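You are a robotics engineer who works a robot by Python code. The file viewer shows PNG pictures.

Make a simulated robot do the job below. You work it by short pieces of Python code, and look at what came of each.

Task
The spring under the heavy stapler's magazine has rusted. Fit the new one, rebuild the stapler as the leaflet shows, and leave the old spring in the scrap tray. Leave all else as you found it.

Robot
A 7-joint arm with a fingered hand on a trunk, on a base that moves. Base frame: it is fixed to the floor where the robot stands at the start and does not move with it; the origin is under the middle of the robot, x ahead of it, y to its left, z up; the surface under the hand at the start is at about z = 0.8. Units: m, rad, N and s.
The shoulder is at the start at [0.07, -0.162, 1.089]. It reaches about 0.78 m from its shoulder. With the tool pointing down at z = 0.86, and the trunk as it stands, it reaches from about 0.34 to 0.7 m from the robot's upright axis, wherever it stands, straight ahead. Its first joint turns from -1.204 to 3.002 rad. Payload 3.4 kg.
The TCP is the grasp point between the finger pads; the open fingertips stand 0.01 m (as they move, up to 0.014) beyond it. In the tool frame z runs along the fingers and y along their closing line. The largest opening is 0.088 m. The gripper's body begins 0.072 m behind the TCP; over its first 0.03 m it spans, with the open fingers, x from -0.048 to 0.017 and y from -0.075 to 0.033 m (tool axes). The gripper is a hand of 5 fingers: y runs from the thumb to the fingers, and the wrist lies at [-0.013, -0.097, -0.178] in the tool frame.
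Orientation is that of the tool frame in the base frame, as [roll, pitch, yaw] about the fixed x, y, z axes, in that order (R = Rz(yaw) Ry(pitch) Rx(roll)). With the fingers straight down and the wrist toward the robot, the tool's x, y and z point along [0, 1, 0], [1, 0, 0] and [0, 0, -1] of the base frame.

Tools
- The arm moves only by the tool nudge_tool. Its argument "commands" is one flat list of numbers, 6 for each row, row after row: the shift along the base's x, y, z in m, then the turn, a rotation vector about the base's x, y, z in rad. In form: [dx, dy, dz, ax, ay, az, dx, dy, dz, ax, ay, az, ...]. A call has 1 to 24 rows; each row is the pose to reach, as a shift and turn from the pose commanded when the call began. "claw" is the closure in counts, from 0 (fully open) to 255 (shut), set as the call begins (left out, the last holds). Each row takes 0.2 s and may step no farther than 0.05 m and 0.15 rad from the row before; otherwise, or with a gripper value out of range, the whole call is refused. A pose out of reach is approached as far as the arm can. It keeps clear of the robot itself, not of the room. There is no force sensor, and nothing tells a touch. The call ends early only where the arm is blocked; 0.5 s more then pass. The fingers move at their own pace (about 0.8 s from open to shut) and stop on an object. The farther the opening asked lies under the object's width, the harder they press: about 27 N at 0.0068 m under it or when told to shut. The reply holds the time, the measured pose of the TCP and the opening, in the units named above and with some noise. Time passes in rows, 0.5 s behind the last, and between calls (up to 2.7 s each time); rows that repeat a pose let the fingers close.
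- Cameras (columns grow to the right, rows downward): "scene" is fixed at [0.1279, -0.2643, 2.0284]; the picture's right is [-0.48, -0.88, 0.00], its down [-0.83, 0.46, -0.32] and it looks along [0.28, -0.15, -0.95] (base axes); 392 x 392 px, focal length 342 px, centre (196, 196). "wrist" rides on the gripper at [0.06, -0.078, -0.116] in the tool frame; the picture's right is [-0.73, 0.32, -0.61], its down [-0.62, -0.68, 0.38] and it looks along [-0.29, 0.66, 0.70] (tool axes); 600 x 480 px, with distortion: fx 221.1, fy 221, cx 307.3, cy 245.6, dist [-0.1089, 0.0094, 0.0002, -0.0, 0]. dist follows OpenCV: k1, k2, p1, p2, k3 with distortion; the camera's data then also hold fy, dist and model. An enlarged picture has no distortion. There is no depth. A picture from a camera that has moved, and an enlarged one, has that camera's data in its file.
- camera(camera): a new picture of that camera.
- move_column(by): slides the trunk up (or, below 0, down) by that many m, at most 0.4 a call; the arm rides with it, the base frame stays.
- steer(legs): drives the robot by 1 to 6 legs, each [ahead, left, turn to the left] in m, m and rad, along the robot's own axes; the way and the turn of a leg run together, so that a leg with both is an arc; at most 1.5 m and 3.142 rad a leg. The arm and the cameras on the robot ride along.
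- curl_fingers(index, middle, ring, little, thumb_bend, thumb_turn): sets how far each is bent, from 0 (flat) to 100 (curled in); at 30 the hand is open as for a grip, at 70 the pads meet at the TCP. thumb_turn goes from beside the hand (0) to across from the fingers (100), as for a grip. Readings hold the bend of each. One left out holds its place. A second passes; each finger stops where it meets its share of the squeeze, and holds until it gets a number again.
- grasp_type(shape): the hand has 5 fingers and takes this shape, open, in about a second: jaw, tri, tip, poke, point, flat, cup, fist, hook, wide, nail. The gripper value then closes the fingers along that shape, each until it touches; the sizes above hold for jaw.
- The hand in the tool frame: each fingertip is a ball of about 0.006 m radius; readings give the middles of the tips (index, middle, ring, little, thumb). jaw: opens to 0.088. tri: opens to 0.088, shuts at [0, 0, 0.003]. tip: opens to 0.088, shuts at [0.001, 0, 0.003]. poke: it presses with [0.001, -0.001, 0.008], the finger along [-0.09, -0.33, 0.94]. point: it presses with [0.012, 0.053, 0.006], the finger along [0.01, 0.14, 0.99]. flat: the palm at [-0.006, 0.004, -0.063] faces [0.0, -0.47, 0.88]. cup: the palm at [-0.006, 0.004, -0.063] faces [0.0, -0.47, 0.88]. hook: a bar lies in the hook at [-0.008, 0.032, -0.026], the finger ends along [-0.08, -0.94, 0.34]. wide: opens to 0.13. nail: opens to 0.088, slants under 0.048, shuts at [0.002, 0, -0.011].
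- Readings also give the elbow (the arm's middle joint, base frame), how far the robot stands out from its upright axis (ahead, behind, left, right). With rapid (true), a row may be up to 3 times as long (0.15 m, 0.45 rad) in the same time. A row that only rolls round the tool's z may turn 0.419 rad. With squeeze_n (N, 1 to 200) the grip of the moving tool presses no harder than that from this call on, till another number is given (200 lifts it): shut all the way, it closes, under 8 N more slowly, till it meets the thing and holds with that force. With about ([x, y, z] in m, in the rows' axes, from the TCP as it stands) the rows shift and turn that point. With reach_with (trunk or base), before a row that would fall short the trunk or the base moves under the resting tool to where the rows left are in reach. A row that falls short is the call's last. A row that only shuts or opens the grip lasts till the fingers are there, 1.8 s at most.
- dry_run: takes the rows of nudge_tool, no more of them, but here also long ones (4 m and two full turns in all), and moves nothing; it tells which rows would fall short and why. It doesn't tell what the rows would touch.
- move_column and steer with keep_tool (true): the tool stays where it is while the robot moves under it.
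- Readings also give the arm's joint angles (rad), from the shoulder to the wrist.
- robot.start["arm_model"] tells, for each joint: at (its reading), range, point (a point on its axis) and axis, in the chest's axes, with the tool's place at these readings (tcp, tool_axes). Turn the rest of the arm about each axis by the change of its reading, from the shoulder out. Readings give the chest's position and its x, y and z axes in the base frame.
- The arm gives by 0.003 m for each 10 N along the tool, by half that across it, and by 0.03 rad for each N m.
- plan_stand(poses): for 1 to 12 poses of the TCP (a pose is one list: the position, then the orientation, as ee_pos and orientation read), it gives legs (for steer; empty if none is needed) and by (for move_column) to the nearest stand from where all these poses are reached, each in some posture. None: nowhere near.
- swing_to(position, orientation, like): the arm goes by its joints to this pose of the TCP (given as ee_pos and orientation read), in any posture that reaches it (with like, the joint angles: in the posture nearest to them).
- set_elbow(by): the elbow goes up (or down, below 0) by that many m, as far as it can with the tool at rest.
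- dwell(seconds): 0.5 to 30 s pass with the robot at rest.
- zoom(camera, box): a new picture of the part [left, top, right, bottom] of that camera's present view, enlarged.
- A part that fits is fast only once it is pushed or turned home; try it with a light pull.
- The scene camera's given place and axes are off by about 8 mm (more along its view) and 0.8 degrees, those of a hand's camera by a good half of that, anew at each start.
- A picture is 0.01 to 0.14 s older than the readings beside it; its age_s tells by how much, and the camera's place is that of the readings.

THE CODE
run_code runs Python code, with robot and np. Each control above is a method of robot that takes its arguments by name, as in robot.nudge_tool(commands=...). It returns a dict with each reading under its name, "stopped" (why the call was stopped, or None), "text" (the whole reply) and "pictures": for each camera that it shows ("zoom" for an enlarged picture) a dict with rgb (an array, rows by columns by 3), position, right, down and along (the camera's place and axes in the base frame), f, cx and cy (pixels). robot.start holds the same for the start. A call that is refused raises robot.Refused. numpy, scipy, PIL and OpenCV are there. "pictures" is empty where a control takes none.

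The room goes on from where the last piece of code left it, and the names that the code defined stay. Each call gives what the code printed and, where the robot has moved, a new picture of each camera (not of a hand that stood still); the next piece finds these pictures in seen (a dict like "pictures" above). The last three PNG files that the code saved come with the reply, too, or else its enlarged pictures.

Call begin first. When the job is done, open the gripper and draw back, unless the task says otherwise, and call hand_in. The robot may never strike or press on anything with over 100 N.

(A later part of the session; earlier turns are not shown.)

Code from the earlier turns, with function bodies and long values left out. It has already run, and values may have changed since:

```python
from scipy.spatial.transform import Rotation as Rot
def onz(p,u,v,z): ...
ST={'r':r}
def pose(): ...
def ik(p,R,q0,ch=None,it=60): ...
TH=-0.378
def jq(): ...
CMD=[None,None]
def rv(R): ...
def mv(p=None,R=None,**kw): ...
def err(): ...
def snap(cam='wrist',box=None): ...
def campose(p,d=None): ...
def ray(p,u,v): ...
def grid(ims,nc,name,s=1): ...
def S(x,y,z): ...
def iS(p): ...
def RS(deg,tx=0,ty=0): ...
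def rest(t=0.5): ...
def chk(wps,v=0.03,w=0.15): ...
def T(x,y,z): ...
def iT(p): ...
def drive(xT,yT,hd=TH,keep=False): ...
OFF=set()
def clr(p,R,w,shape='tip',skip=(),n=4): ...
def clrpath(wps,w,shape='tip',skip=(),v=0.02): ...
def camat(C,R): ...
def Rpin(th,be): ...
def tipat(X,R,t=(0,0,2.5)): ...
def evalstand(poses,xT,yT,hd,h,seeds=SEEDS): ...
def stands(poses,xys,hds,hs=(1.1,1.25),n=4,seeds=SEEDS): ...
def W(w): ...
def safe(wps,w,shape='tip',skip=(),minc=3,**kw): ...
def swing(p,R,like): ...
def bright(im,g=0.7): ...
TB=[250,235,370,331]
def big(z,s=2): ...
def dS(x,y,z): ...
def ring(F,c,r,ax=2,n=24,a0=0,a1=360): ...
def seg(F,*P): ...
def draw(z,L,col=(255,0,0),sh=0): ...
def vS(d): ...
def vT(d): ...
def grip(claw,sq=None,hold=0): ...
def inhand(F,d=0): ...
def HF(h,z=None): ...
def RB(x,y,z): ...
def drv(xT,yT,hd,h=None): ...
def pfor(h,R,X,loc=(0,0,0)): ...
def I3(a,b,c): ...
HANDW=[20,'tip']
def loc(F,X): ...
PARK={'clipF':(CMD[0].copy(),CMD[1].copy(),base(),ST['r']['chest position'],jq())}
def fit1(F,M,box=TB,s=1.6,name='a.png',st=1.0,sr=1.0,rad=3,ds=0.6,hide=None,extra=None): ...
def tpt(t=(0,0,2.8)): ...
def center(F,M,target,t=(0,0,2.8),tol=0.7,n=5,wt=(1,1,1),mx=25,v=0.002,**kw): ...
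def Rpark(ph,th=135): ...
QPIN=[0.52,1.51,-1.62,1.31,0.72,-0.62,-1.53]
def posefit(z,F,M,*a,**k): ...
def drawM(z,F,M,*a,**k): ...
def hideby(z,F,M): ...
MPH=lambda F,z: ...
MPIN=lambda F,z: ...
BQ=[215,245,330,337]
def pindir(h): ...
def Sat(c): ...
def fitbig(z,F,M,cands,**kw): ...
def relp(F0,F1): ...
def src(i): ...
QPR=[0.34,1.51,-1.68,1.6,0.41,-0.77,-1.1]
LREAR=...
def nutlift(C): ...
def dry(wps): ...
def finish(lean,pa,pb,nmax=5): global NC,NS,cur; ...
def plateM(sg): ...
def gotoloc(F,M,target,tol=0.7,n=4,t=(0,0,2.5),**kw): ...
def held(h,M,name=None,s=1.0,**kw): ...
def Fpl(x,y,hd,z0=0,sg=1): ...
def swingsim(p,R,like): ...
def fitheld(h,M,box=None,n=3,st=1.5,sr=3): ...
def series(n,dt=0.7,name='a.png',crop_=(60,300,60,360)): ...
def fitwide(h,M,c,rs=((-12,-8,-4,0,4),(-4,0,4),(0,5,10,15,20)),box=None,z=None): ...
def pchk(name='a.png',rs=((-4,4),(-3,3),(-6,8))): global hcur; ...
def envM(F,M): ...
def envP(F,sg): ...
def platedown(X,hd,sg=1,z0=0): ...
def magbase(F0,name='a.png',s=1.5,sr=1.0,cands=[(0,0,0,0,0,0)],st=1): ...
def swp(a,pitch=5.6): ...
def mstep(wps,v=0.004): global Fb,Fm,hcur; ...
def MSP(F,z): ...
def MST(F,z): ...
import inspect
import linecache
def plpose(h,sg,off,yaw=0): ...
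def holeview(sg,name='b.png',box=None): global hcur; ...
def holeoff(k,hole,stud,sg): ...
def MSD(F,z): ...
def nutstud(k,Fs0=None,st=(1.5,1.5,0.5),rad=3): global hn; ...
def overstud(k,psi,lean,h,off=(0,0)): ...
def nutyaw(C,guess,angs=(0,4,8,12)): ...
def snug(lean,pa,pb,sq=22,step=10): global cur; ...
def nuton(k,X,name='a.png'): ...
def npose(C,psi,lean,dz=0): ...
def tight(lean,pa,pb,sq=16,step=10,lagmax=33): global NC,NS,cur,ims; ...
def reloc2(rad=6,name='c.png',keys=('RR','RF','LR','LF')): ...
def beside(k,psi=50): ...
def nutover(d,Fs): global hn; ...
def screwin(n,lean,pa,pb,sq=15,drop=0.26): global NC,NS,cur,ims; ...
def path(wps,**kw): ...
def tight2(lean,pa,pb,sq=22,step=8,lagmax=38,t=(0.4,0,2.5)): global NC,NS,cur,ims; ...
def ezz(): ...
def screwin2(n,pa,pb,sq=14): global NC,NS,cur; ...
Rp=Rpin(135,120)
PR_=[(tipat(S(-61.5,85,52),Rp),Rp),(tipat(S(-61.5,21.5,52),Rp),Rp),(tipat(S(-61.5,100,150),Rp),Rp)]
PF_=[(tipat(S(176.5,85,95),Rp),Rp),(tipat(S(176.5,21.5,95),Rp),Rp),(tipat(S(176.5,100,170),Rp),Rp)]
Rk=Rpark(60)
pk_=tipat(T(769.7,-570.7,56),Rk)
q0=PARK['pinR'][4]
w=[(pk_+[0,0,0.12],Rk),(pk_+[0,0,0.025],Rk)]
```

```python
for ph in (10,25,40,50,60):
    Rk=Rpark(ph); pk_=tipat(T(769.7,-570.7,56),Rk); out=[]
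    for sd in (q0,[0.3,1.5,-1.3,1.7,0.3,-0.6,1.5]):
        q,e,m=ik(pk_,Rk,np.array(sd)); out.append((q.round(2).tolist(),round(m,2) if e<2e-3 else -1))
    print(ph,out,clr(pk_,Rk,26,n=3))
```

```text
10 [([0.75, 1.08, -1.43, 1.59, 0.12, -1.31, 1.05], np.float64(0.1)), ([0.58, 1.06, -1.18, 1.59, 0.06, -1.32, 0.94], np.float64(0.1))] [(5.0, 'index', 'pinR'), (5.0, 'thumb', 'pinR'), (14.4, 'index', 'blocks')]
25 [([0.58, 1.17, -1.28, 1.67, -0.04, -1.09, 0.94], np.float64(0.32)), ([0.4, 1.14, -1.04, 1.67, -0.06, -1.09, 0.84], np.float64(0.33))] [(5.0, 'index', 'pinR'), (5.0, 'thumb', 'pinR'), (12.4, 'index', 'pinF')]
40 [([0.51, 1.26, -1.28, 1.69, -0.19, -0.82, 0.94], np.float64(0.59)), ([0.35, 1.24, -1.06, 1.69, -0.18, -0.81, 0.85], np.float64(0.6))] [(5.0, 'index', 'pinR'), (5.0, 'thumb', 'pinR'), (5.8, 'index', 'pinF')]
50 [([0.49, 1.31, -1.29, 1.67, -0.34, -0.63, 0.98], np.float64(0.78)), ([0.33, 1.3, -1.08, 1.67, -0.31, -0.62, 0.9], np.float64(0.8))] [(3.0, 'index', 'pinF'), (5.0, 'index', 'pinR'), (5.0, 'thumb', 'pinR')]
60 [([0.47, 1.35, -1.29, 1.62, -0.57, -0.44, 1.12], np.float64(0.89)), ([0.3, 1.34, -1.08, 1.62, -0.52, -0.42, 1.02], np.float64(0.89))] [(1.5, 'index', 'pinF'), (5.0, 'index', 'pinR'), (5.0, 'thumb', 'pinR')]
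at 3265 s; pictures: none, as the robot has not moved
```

```python
Rk=Rpark(33); pk_=tipat(T(769.7,-570.7,56),Rk); swing(pk_+[0,0,0.15],Rk,[0.55,1.4,-1.3,1.9,0,-0.9,0.9]); print(jq())
safe([(pk_+[0,0,0.02],Rk)],26,claw=W(26),v=0.02); HANDW[0]=26; rest()
def Fup(x,y,z): return lambda a,b,c:T(x+a,y-c,z+b)
Fk=Fup(769.7,-570.7,56); Fh=fit1(Fk,MPH,box=TB,s=1.6,sr=0.5,st=1.2,rad=4); print(ST['fit'],iT(Fh(0,0,0)),loc(Fh,tpt()))
```

```text
[ 0.634  1.491 -1.03   2.066  0.269 -1.107  0.618]
[-0.7  0.4 -0.8 -0.1  0.  -0. ] [ 769.0088 -569.9443   56.3788] [ 2.1524 19.6998  0.6901]
at 3269 s; pictures: scene, wrist, a.png
```

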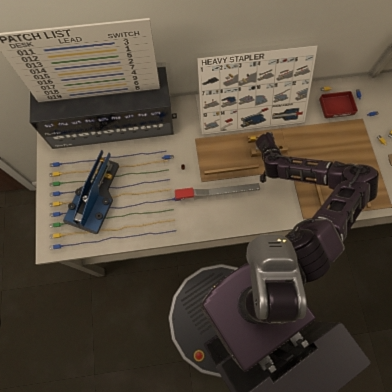

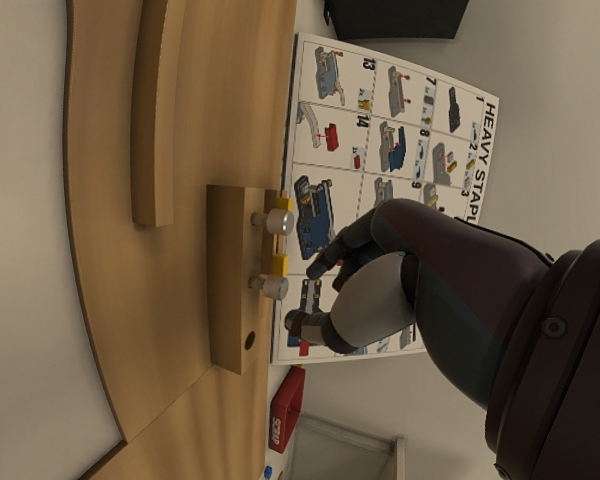

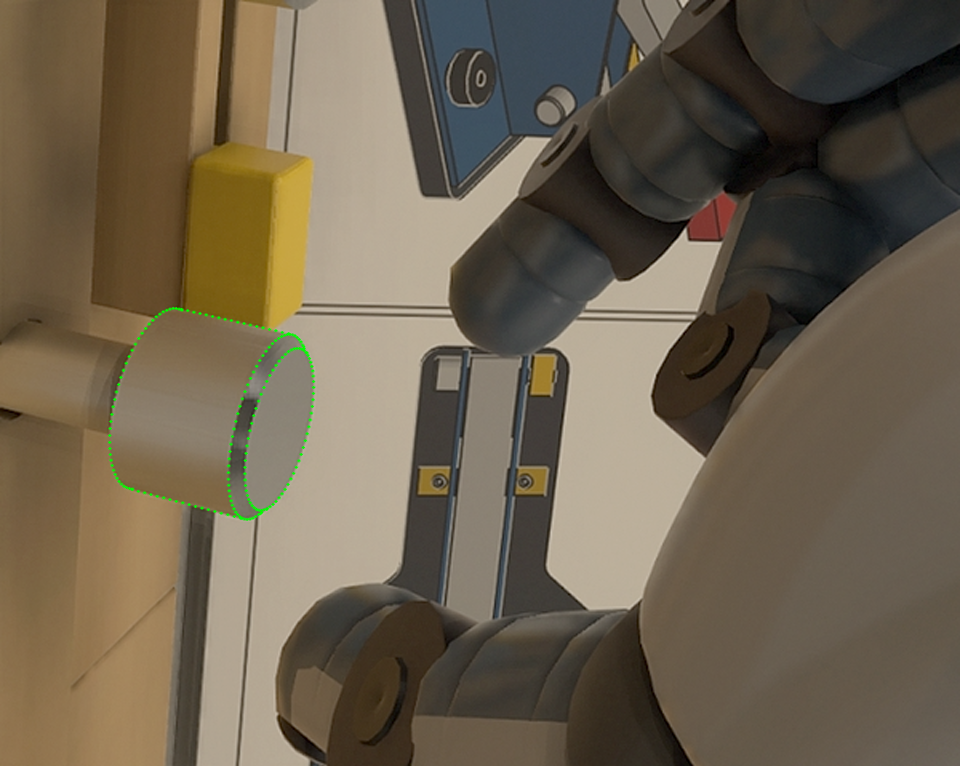

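```python
Fk=Fh; Fh=center(Fk,MPH,(0,8,0),n=2,box=TB,sr=0.3,st=0.7,name=None); Fh=center(Fk,MPH,(0,1.2,0),box=TB,sr=0.3,st=0.7,tol=0.7,name=None,n=4)
grip(255,sq=20); HANDW[0]=14; Fh=fit1(Fk,MPH,box=TB,name=None,sr=0.5,st=0.7); print(loc(Fh,tpt())); hpin=inhand(Fh); OFF.add('pinR')
for dz in (4,8,8,8,8,10):
    mv(CMD[0]+[0,0,dz/1000],v=0.002); e=vT(err()[0]); print(dz,e)
    if e[2]<-3.5: break
z=snap('wrist',BQ); ST['z']=z; F0=HF(hpin,z); Fh=fitbig(z,F0,MPIN,[(0,0,0,a,0,b) for a in (-5,0,5) for b in (-4,0,4)],st=0.5,sr=3,rad=1.0); print(relp(F0,Fh),loc(Fh,tpt())); hpin=inhand(Fh)
zb=big(z,1.6); drawM(zb,Fh,MPIN); grid([zb['rgb']],1,'a.png')
```

```text
c 0 [ 2.2 19.7  0.7] [-0.1  0.  -0.1  0.   0.  -0. ]
  c 1 [-1.1  8.1  0.8] [-1.3 -0.2  0.4  0.  -0.   0. ]
  c 0 [-1.   8.1  0.8] [-1.3 -0.2  0.3  0.  -0.   0. ]
  c 1 [-1.1  0.1 -0.4] [-1.   0.2 -0.9 -0.1 -0.   0.2]
  c 2 [ 0.6  1.6 -0.7] [-0.8  0.2 -1.2 -0.   0.   0. ]
  c 3 [ 0.4  1.  -0. ] [-0.8 -0.5 -0.1 -0.   0.  -0. ]
grip 0.0101 [67.0, 96.0, 98.0, 99.0, 64.0, 100.0] [[0.001, 0.0101, 0.0021], [-0.0074, -0.0025, -0.0436], [0.0, -0.0122, 0.0021]]
[0.195  1.205  0.3794]
4 [ 1.1  0.2 -0.3]
8 [-0.   0.8 -1.4]
8 [ 0.2  0.2 -0.5]
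8 [ 1.2 -0.9 -2.4]
8 [-0.2  0.3  0.1]
10 [0.3 0.6 0.6]
(array([-0.5,  0.2, -0.3]), array([-0.2, -0.1, -1.2])) [0.6609 1.0395 0.6351]
at 3281 s; pictures: scene, wrist, a.png
```

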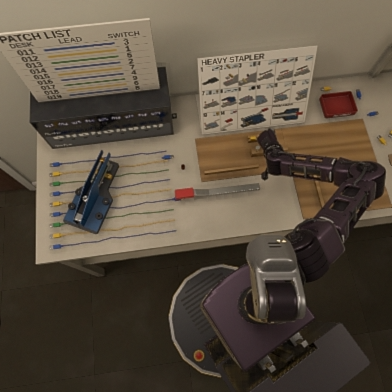

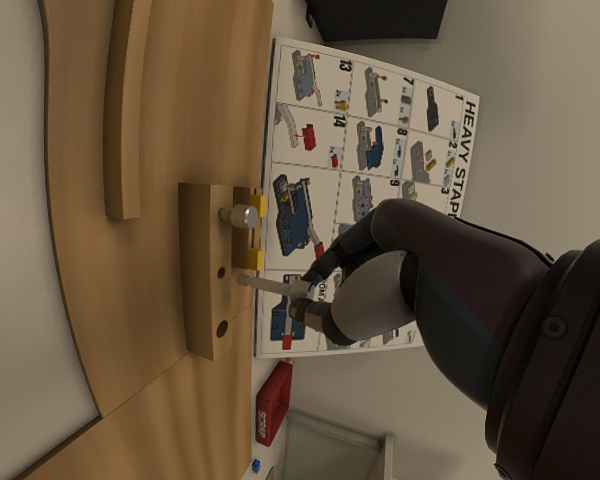

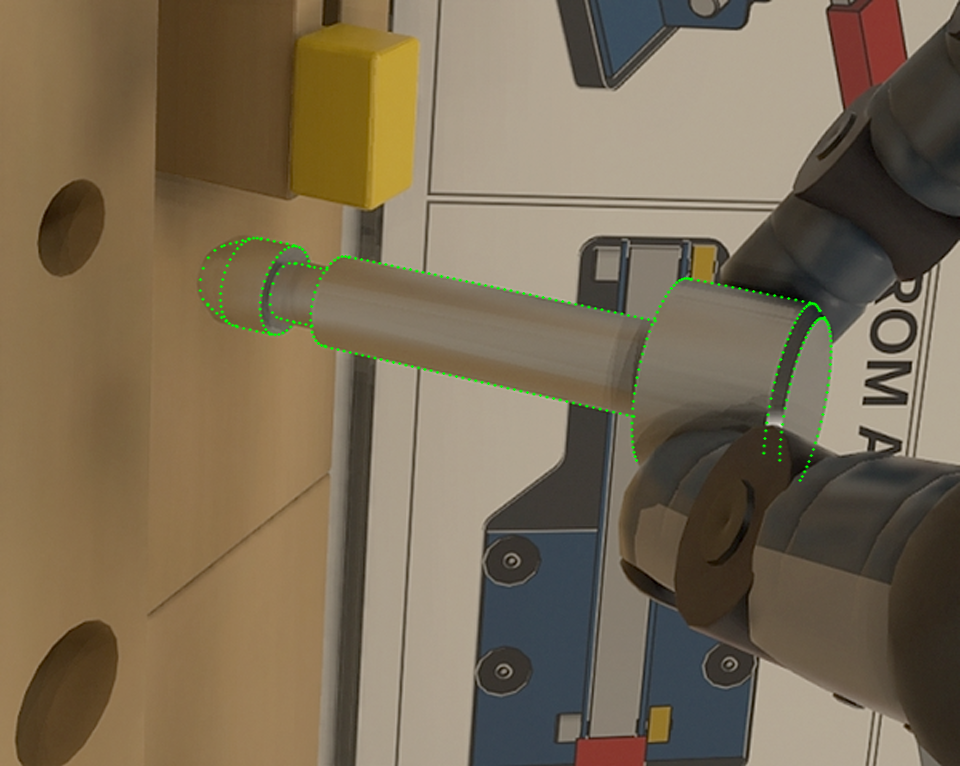

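```python
w=[(CMD[0]+[0,0,0.08],None),(RB(0.36,-0.48,1.05),Rpark(45))]; print(chk(w),iT(w[1][0])); safe(w,16,v=0.03)
drv(0.16,0.79,10,1.3); print(jq(),iT(pose()[0]))
w=[(RB(0.10,-0.58,1.05),Rp)]; print(chk(w),dry(w)[:80],iT(w[0][0]),ik(*w[0],np.array(QPR)))
```

```text
(0.255, 1.036, array([ 0.57,  1.98, -1.18,  2.26,  0.07, -0.64,  0.87])) [ 704.239  -627.1594  250.    ]
base [ 0.4423  0.6573 -0.213 ] T [0.1685 0.7741]
base [ 0.4368  0.6729 -0.212 ] T [0.1576 0.7866]
[ 0.611  1.967 -1.203  2.264  0.113 -0.654  0.817] [596.0298 371.0678 289.8   ]
(0.214, 1.148, array([-0.35,  2.24, -1.19,  2.24,  0.48, -0.66, -0.54])) every row is in reach
fingertips at the last pose, as now bent (base frame): [[0 [352.0856 231.0996 250.    ] (array([ 0.0816,  2.1569, -1.3578,  2.2356,  0.6648, -0.825 , -0.9188]), np.float64(1.2412670766236366e-16), np.float64(0.2776552254940161))
at 3292 s; pictures: scene, wrist
```

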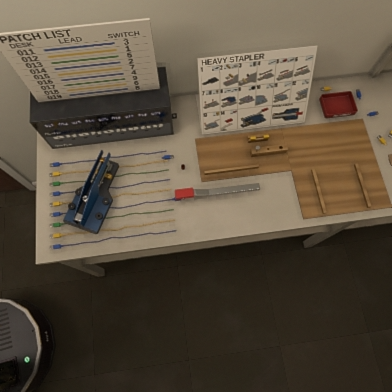

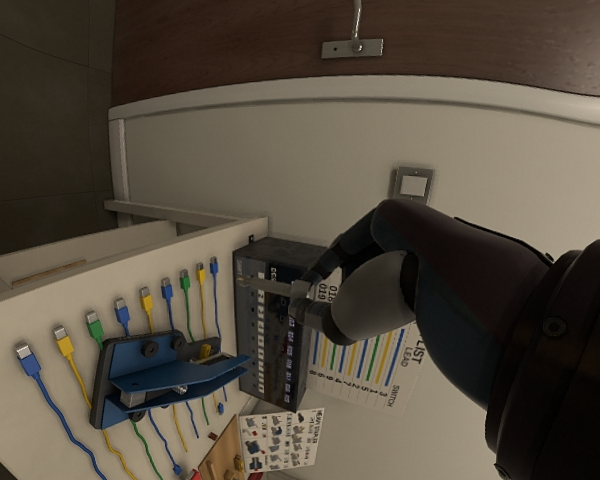

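```python
swing(RB(0.10,-0.58,1.04),Rp,QPR); print(jq()); drv(0.42,0.79,10,1.3); print(jq(),iT(pose()[0]),iS(pose()[0]))
for th in (150,165):
  for be in (120,135,150):
    R=Rpin(th,be); p=camat(S(-61.5,215,52),R); w=[(S(-40,120,200),Rp),(p+[0,0,0.08],R),(p,R)]; print(th,be,iS(p).round(),chk(w),clrpath(w,16),iS(p+R@(hpin[0]-49.5*hpin[1][1])).round())
```

```text
Traceback (most recent call last):
  File "code327", line 1, in <module>
    swing(RB(0.10,-0.58,1.04),Rp,QPR); print(jq()); drv(0.42,0.79,10,1.3); print(jq(),iT(pose()[0]),iS(pose()[0]))
    ~~~~~^^^^^^^^^^^^^^^^^^^^^^^^^^^^
  File "code38", line 21, in swing
    upd(robot.swing_to(position=[float(a) for a in p],orientation=eul(R),like=q.tolist())); CMD[0],CMD[1]=np.array(p,float),R
        ~~~~~~~~~~~~~~^^^^^^^^^^^^^^^^^^^^^^^^^^^^^^^^^^^^^^^^^^^^^^^^^^^^^^^^^^^^^^^^^^^
Refused: it found no way there; nothing moved
at 3292 s; pictures: scene, wrist
```

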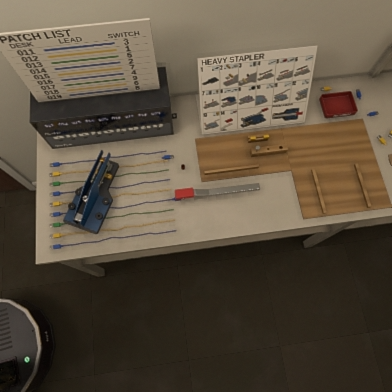

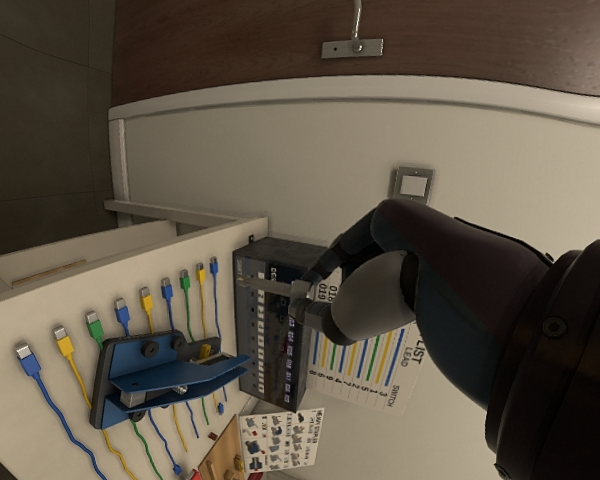

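```python
w=[(RB(0.10,-0.63,1.02),Rp)]; print(chk(w),dry(w)[:40]); safe(w,16,v=0.03); print(jq()); drv(0.42,0.79,10,1.3); print(jq(),iT(pose()[0]),iS(pose()[0]))
for th in (150,165):
  for be in (105,120,135):
    R=Rpin(th,be); p=camat(S(-61.5,215,52),R); w=[(S(-40,120,200),Rp),(p+[0,0,0.08],R),(p,R)]; print(th,be,iS(p).round(),chk(w),clrpath(w,16),iS(p+R@(hpin[0]-49.5*hpin[1][1])).round())
```

```text
(0.275, 1.118, array([-0.53,  2.15, -1.12,  1.99,  0.44, -0.51, -0.47])) every row is in reach
fingertips at the 
[-0.815  2.243 -1.038  1.995  0.14  -0.443 -0.014]
base [ 0.6866  0.5819 -0.205 ] T [0.4234 0.7942]
[-0.815  2.244 -1.037  1.998  0.141 -0.443 -0.014] [624.4785 185.8949 220.9   ] [-45.5072  54.599  220.9   ]
150 105 [ 43. 212. -51.] (0.342, 0.839, array([-0.  ,  0.96, -0.91,  1.16,  0.04, -0.84, -1.06])) (-78.7, 'index', 'table') [ 58. 161. -54.]
150 120 [ 13. 212. -75.] (0.342, 0.835, array([ 0.04,  0.97, -0.95,  1.14,  0.39, -0.82, -1.39])) (-96.0, 'index', 'table') [ 27. 161. -81.]
150 135 [-22. 212. -90.] (0.342, 0.833, array([ 0.09,  0.98, -1.02,  1.1 ,  0.74, -0.87, -1.7 ])) (-106.6, 'index', 'table') [ -11.  161. -100.]
165 105 [ 40. 245. -50.] (0.342, 0.844, array([-0.07,  1.02, -0.94,  1.27, -0.16, -0.71, -1.  ])) (-77.2, 'index', 'table') [ 67. 200. -56.]
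165 120 [ 10. 245. -73.] (0.342, 0.845, array([-0.04,  1.04, -0.96,  1.28,  0.28, -0.65, -1.39])) (-94.0, 'index', 'table') [ 35. 200. -86.]
165 135 [-25. 245. -87.] (0.342, 0.847, array([ 0.02,  1.06, -1.02,  1.26,  0.74, -0.68, -1.78])) (-104.4, 'index', 'table') [  -4.  200. -106.]
at 3298 s; pictures: scene, wrist
```

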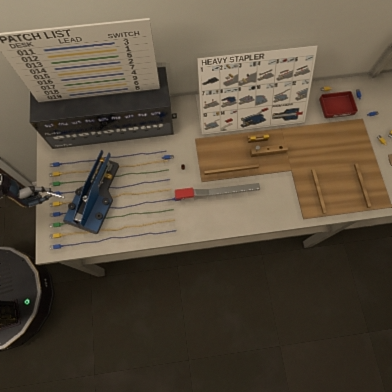

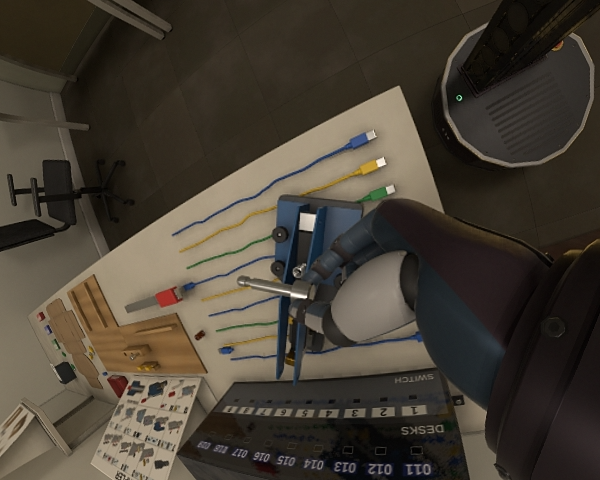

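```python
def pinfit(box=None,cs=(-3,0,3)):
    global hpin
    z=snap('wrist',box or BQ); ST['z']=z; F0=HF(hpin,z); Fh=fitbig(z,F0,MPIN,[(0,0,0,a,0,b) for a in cs for b in cs],st=0.4,sr=2.5,rad=0.8); Fh,_=posefit(z,Fh,MPIN,0.4,2,rad=0.6,coarse=False); hpin=inhand(Fh); ST['dp']=relp(F0,Fh); return Fh
def pinR_(R=None):
    "hand orientation nearest R that lays the held pin along -y"
    R=CMD[1] if R is None else R; a=R@pindir(hpin); b=dS(0,-1000,0); ax=np.cross(a,b); n=np.linalg.norm(ax); return R if n<1e-6 else Rot.from_rotvec(ax/n*np.arcsin(n)).as_matrix()@R
TIP=(0,-49.5,0); HR=(-61.5,52)
Fh=pinfit(); print(ST['dp']); R=pinR_(Rp); print(np.degrees(rv(R@Rp.T)).round(1))
w=[(pfor(hpin,R,S(HR[0],50,130),TIP),R),(pfor(hpin,R,S(HR[0],27,HR[1]+2),TIP),R)]; print(chk(w+[(pfor(hpin,R,S(HR[0],-28,HR[1]),TIP),R)]),clrpath(w,14),dry(w+[(pfor(hpin,R,S(HR[0],-28,HR[1]),TIP),R)])[:50]); safe(w,14,v=0.02); rest(); print(jq())
Fh=pinfit([180,225,335,349]); print(ST['dp'],iS(Fh(*TIP)),iS(Fh(0,0,0))); zb=big(ST['z'],2); drawM(zb,Fh,MPIN); draw(zb,ring(S,(HR[0],15,HR[1]),4.3,1)+[(S(*a),S(*b)) for a,b in LREAR]); grid([zb['rgb']],1,'a.png')
```

```text
(array([-0.3,  0.4, -0. ]), array([-1.3,  0.1,  0.2]))
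[ 0.6 -0.6 -2.5]
(0.369, 0.952, array([-0.31,  1.51, -1.11,  1.48,  0.54, -0.65, -0.88])) (19.0, 'index', 'plateL') every row is in reach
fingertips at the last pose,
[-0.86   1.466 -0.382  1.658  0.531 -0.895 -0.969]
(array([0.2, 0.1, 0.3]), array([-0.8,  0.2, -0.4])) [-60.0415  27.8788  54.3435] [-60.8072  77.3725  54.1459]
at 3301 s; pictures: scene, wrist, a.png
```

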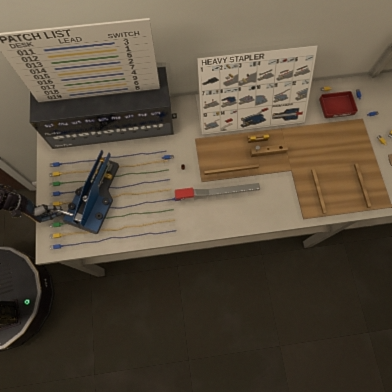

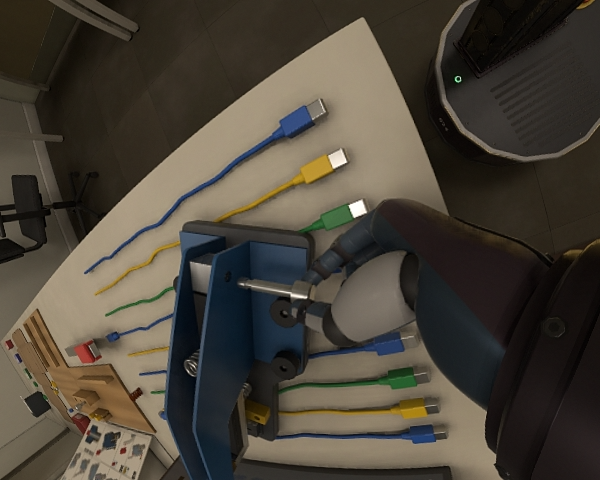

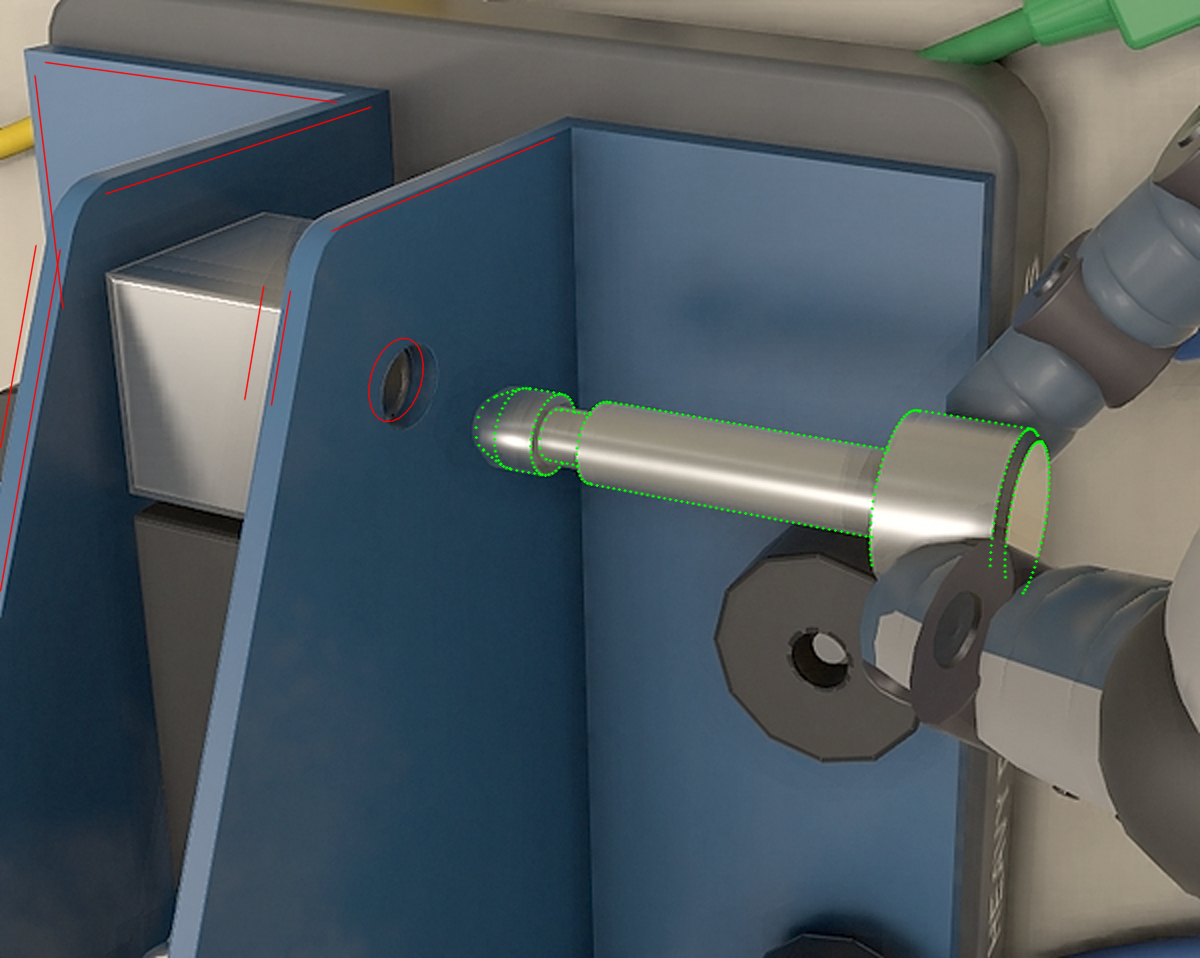

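```python
def ony(z,u,v,y):
    o,d=ray(z,u,v); o_=iS(o); d_=iS(o+d*0.001)-o_; return o_+d_*(y-o_[1])/d_[1]
J=[iS(onz(zb,u,v,S(0,0,20)[2])) for u,v in [(573,135),(582,500),(592,900)]]; print(np.round(J,1)); print(iS(onz(zb,987,186,S(0,0,20)[2])))
y0=np.mean([j[1] for j in J]); Hc=ony(zb,410,385,y0); print(Hc)
zz=snap('wrist',[205,255,265,303]); zb2=big(zz,1.5); im=bright(zb2['rgb']).copy(); zb2['rgb']=im; draw(zb2,ring(S,Hc,4.3,1)); grid([im],1,'a.png')
```

```text
[[-79.9  16.3  20. ]
 [-32.4  16.2  20. ]
 [ 27.8  16.1  20. ]]
[-80.616   67.5627  20.    ]
[-60.8731  16.2256  51.4676]
at 3301 s; pictures: a.png
```

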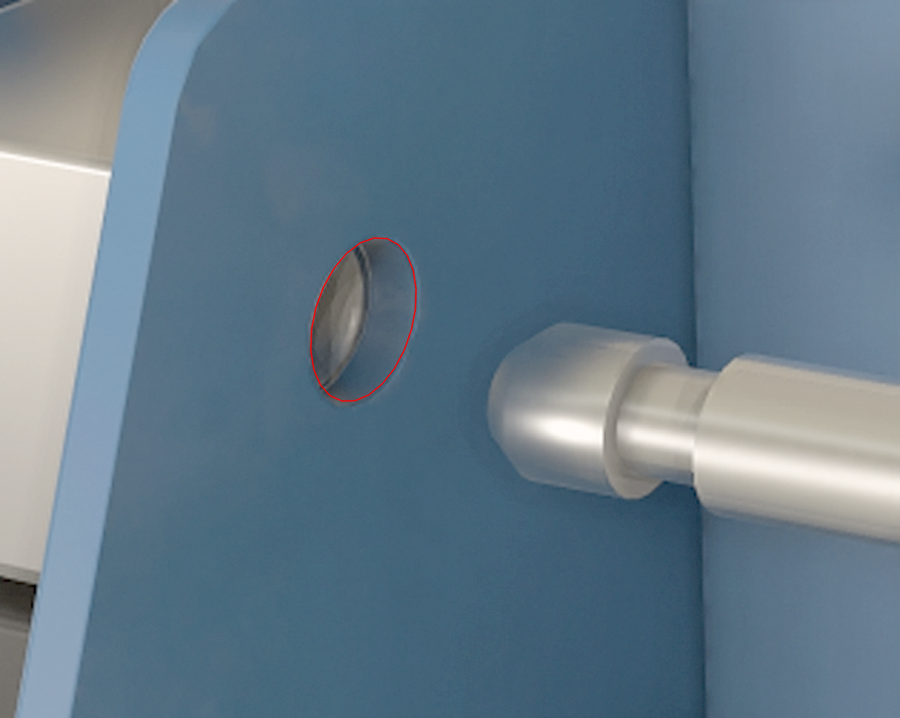

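```python
MHR={'L':ring(I3,(0,0,0),4.35,1,n=24)+seg(I3,(-17,0,-31.5),(30,0,-31.5))+seg(I3,(-19.6,-3,-28),(-19.6,-3,6))+seg(I3,(-19.3,6,-31.5),(-19.3,45,-31.5))}
FH=Sat(Hc); BPI=[185,235,335,355]
def pinhole(MH,name='a.png',s=1.6,cs=(-2,0,2),box=None):
    global FH
    Fh=pinfit(box or BPI,cs); z=ST['z']; hd=hideby(z,Fh,MPIN(Fh,z) if callable(MPIN) else MPIN); F1,x=posefit(z,FH,MH,(1,1,0.5),0.1,rad=2,hide=hd)
    zb=big(z,s); zb['rgb']=bright(zb['rgb']).copy(); drawM(zb,Fh,MPIN); drawM(zb,F1,MH,(255,0,0),hd); ST['zb']=zb
    if name: grid([zb['rgb']],1,name)
    t=loc(F1,Fh(*TIP)); h=loc(F1,Fh(0,0,0)); print('  tip',t.round(1),'head',h.round(1),'hole',iS(F1(0,0,0)).round(1),'swivel',ST['dp'][1],'err',vS(err()[0]),ST['r']['grip_width']); return Fh,F1,t,h
Fh,F1,t,h=pinhole(MHR,None); R=pinR_(); mv(pfor(hpin,R,Fh(*TIP)+dS(-t[0],4-t[1],-t[2]),TIP)-err()[0]*0.7,R,v=0.002); rest()
Fh,F1,t,h=pinhole(MHR,'a.png')
```

```text
tip [ 1.7 11.4  2.4] head [ 1.  60.9  2.2] hole [-61.6  16.4  51.8] swivel [ 0.   0.  -0.1] err [-0.   0.4  1. ] 0.0098
  tip [-1.1  4.8 -0.7] head [-0.6 54.3 -0.8] hole [-61.   15.9  51.9] swivel [ 0.3 -0.1 -0.1] err [-1.6 -0.2 -0.4] 0.0098
at 3303 s; pictures: scene, wrist, a.png
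```

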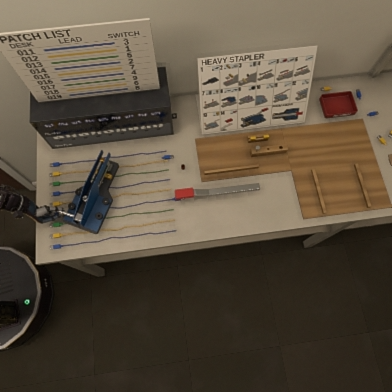

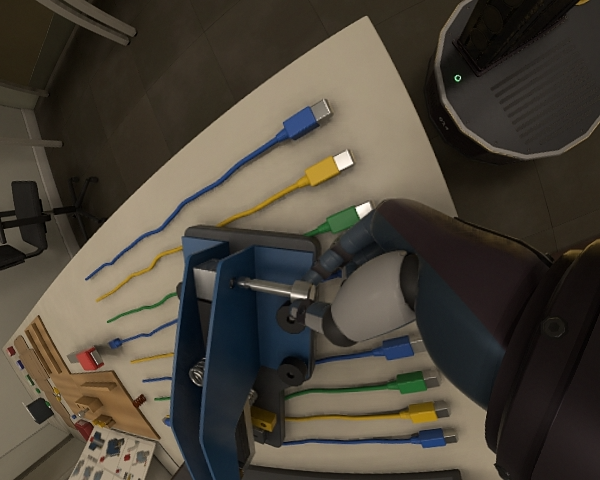

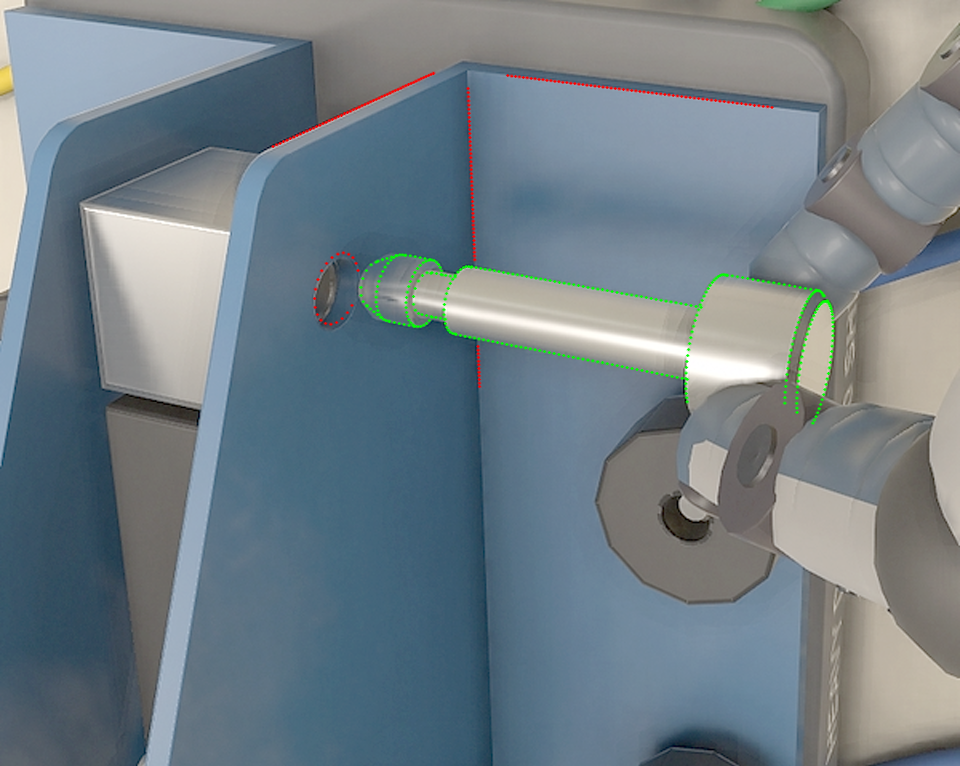

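```python
mv(CMD[0]+dS(1.0,-3.3,0.4),v=0.001); rest(); Fh,F1,t,h=pinhole(MHR,None); ims=[ST['zb']['rgb'][150:450,200:600]]
if np.hypot(t[0],t[2])>0.8: mv(CMD[0]+dS(-t[0]*0.6,0,-t[2]*0.6),v=0.001)
for i in range(3):
    y0=t[1]; mv(CMD[0]+dS(0,-2.2,0),v=0.001); Fh,F1,t,h=pinhole(MHR,None); ims.append(ST['zb']['rgb'][150:450,200:600])
    if t[1]>y0-0.9: break
grid(ims,4,'a.png')
```

```text
tip [0.  3.6 1.9] head [ 0.5 53.1  1.9] hole [-61.1  14.7  51.7] swivel [ 0.2 -0.   0.2] err [0.1 1.9 0.4] 0.0098
  tip [-0.3  1.3 -0.7] head [ 0.7 50.8 -1.1] hole [-61.2  17.   51.6] swivel [ 0.4 -0.3 -0.5] err [-1.4  1.7 -0.1] 0.0098
  tip [-0.3  1.5 -0.3] head [ 0.2 51.  -0.5] hole [-59.6  15.9  51.9] swivel [-0.5 -0.4  0.3] err [-2.5  2.4  0.1] 0.0098
at 3306 s; pictures: scene, wrist, a.png
```

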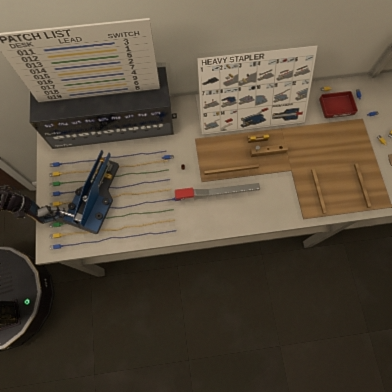

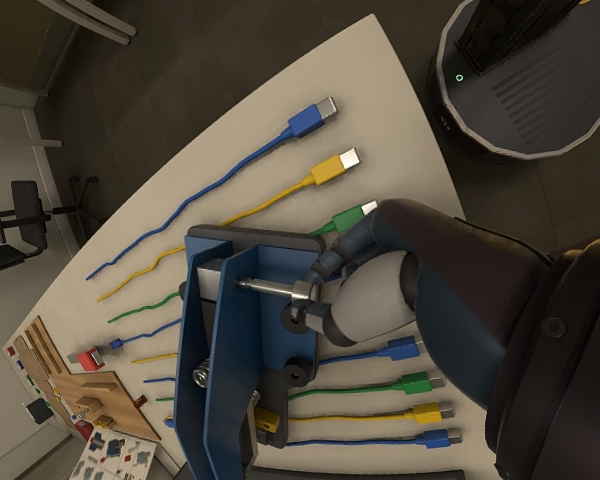

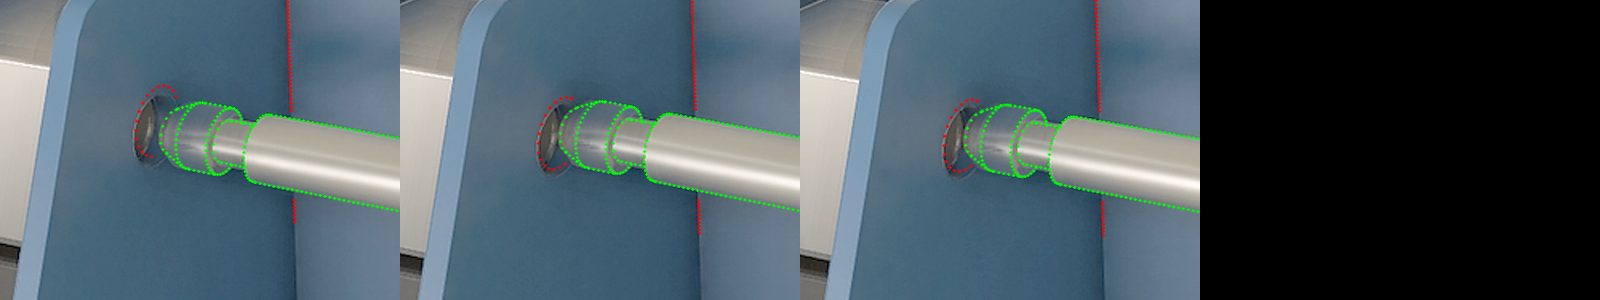

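```python
zz=snap('wrist',[215,262,265,302]); zb2=big(zz,1.6); im=bright(zb2['rgb']).copy(); zb2['rgb']=im; F2=HF(hpin,zz); Fr,x=posefit(zz,F1,{'L':MHR['L'][:24]},(1,0.01,1),0.01,rad=1.2,hide=hideby(zz,F2,MPIN(F2,zz))); drawM(zb2,Fr,MHR,(255,0,0)); grid([im],1,'a.png')
c=loc(Fr,campose(zz)[0]); t=loc(Fr,F2(*TIP)); print(c,t,t+(t-c)*(0-t[1])/(t-c)[1])
```

```text
[-69.9494  90.6673 124.8503] [-1.198   1.5187 -0.499 ] [-0.0268  0.     -2.6344]
at 3306 s; pictures: a.png
```

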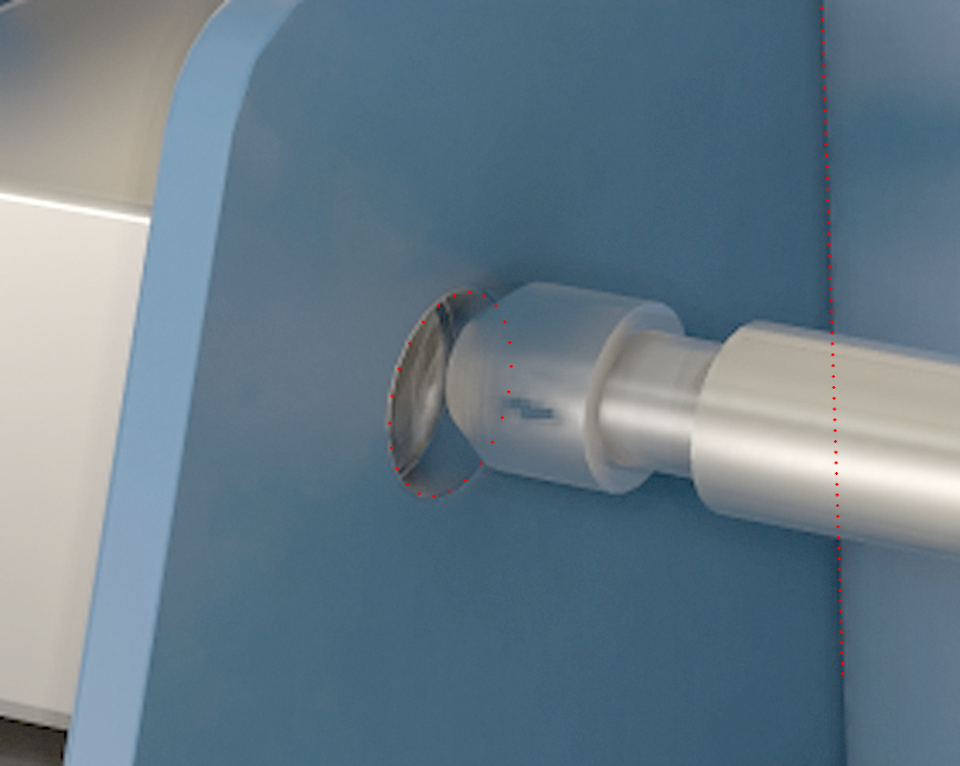

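```python
mv(CMD[0]+dS(0,3.5,0),v=0.001); mv(CMD[0]+dS(0,0,2.5),v=0.001); FH=Fr; ims=[]; t=np.array([0,3.,0])
for i in range(5):
    y0=t[1]; mv(CMD[0]+dS(0,-2.2,0),v=0.001); Fh,F1,t,h=pinhole(MHR,None); ims.append(ST['zb']['rgb'][150:450,200:600])
    if vS(err()[0])[1]>3: break
grid(ims,3,'a.png')
```

```text
tip [-1.7  0.7 -1.4] head [-0.9 50.1  1.7] hole [-59.6  16.8  51.7] swivel [0.6 0.3 3.6] err [-0.2  2.   1.3] 0.01
  tip [-2.   1.2 -0.6] head [-0.5 50.5  2.6] hole [-60.   16.   51.8] swivel [ 0.6 -0.   0.1] err [-1.   2.8  0.2] 0.01
  tip [ 0.   0.8 -0.9] head [ 0.9 50.3  1.6] hole [-60.4  16.3  52.1] swivel [-0.7  0.4 -1. ] err [-1.4  5.5  0.2] 0.0098
at 3310 s; pictures: scene, wrist, a.png
```

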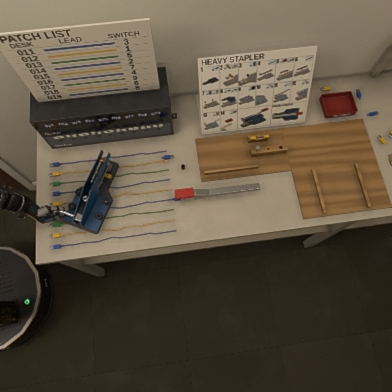

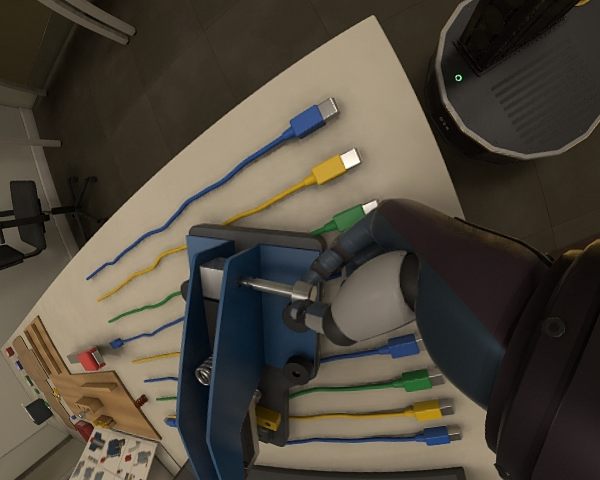

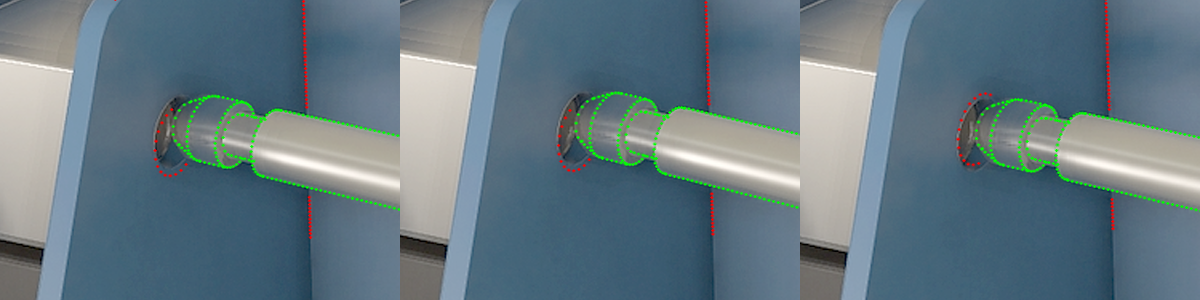

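```python
mv(CMD[0]+dS(0,12,0),v=0.002); rest(); MH2={'L':ring(I3,(0,0,0),4.35,1,n=24)*3+seg(I3,(-15,0,-31.5),(10,0,-31.5))}
Fh,F1,t,h=pinhole(MH2,None,cs=(-4,0,4)); R=pinR_(); print(np.degrees(rv(R@CMD[1].T)).round(1)); X=Fh(*TIP); p=pfor(hpin,R,X,TIP)-pfor(hpin,CMD[1],X,TIP)+CMD[0]; mv(p,R,v=0.001); rest()
BIAS=np.array([1.2,-1.5,-2.1])
for i in range(4):
    Fh,F1,t,h=pinhole(MH2,'a.png'); e=np.array([0,3.5,0])-(t+BIAS)
    if np.hypot(e[0],e[2])<0.6: break
    mv(CMD[0]+dS(*(e*0.65)),v=0.001); rest()
print(t+BIAS)
```

```text
tip [-5.6  7.  -3.9] head [-1.1 56.   1.1] hole [-59.5  16.7  51.7] swivel [ 4.4 -0.1  3.1] err [-1.9 -0.8 -0.6] 0.01
[-3.9  4.5  5.2]
  tip [-3.1  7.1 -4.8] head [-5.  56.5 -3.8] hole [-59.7  16.9  51.6] swivel [-2.1 -0.1  1.1] err [-2.5  0.7  0.8] 0.0093
  tip [-2.3  4.9  3.4] head [-4.5 54.3  1.3] hole [-60.8  16.1  51.6] swivel [-0.8 -0.3 -3.4] err [-2.2 -0.4 -0. ] 0.0099
  tip [-1.5  5.2  2.8] head [-3.8 54.6  0.7] hole [-60.1  15.7  51.7] swivel [ 0.  -0.3  0. ] err [-2.   0.5  0.9] 0.0099
  tip [0.  5.9 4.1] head [-3.4 55.2  0.8] hole [-60.1  15.6  51.6] swivel [-1.5 -0.1 -1.4] err [-2.2  0.7  1.4] 0.0098
[1.2349 4.4218 1.986 ]
at 3320 s; pictures: scene, wrist, a.png
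```

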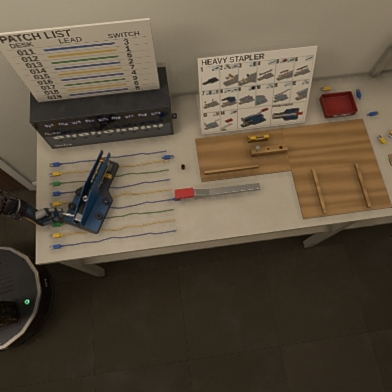

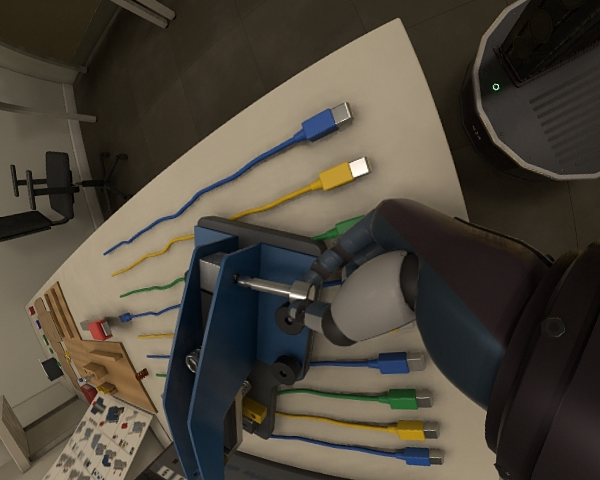

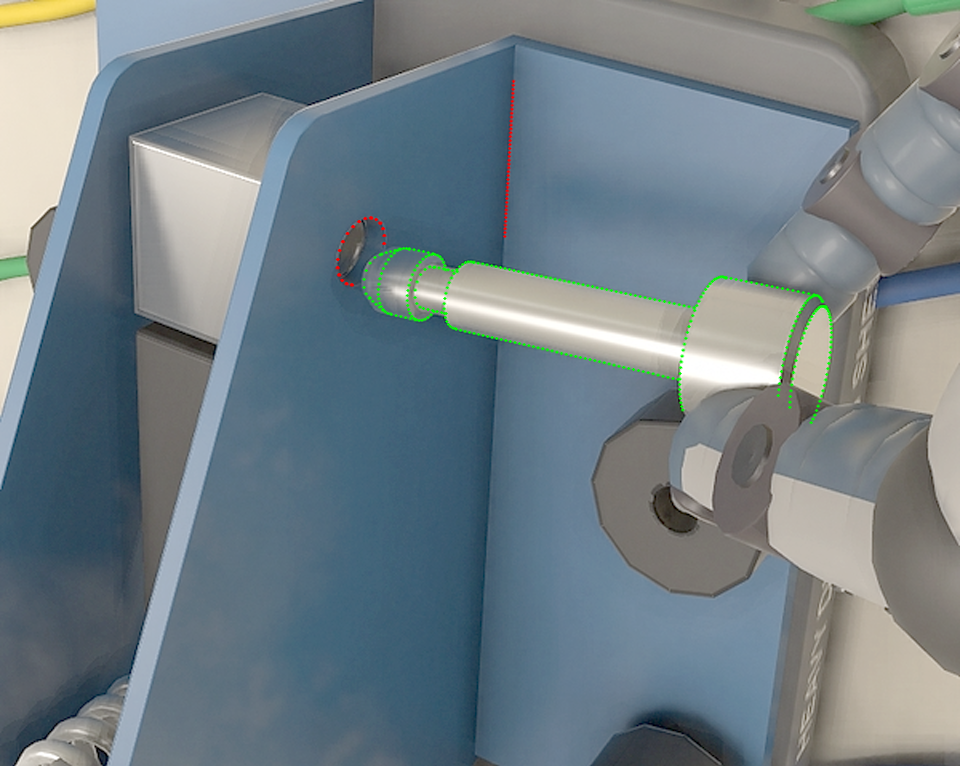

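```python
def tiptool(): return ((hpin[0]-49.5*hpin[1][1])*1000).round(1),(hpin[0]*1000).round(1)
ims=[]
for i in range(5):
    Fh,F1,t,h=pinhole(MH2,None,cs=(-3,0,3)); print('     ',*tiptool(),ST['r']['fingertips'][0],ST['r']['fingertips'][4]); ims.append(bright(big(ST['z'],1.6)['rgb'])[220:440,330:860]); rest(1.0)
grid(ims,2,'a.png')
```

```text
tip [-1.5  5.7  3. ] head [-5.1 55.  -0.4] hole [-60.5  16.   51.9] swivel [ 0.  -0.2 -0. ] err [-2.  -0.9  0.4] 0.0098
      [34.8 -1.5 39.1] [ 1.2 -1.   2.8] [0.0009, 0.0086, 0.0036] [-0.0002, -0.0123, 0.0024]
  tip [-1.4  5.7  3.1] head [-4.9 55.  -0.3] hole [-60.5  16.1  51.8] swivel [-0.  -0.1 -0. ] err [-1.9 -1.   0.5] 0.0098
      [34.8 -1.5 39.1] [ 1.2 -1.   2.8] [0.0009, 0.0086, 0.0036] [-0.0002, -0.0123, 0.0024]
  tip [-1.6  5.7  3. ] head [-5.1 55.  -0.3] hole [-60.5  16.   51.8] swivel [ 0.1 -0.2  0.2] err [-2.  -0.9  0.5] 0.0098
      [34.9 -1.3 39.1] [ 1.3 -0.9  2.7] [0.0009, 0.0086, 0.0036] [0.0001, -0.0126, 0.0023]
  tip [-1.6  5.7  3. ] head [-5.  55.  -0.3] hole [-60.5  16.   51.8] swivel [ 0.  -0.2  0. ] err [-2.  -0.9  0.5] 0.0098
      [34.9 -1.3 39. ] [ 1.3 -1.   2.7] [0.0009, 0.0086, 0.0036] [0.0001, -0.0126, 0.0023]
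  tip [-1.6  5.7  3. ] head [-5.1 55.  -0.3] hole [-60.5  16.   51.8] swivel [-0.  -0.2  0. ] err [-2.  -0.9  0.5] 0.0098
      [34.9 -1.3 39. ] [ 1.3 -1.   2.7] [0.0009, 0.0086, 0.0036] [0.0001, -0.0126, 0.0023]
at 3325 s; pictures: scene, wrist, a.png
```

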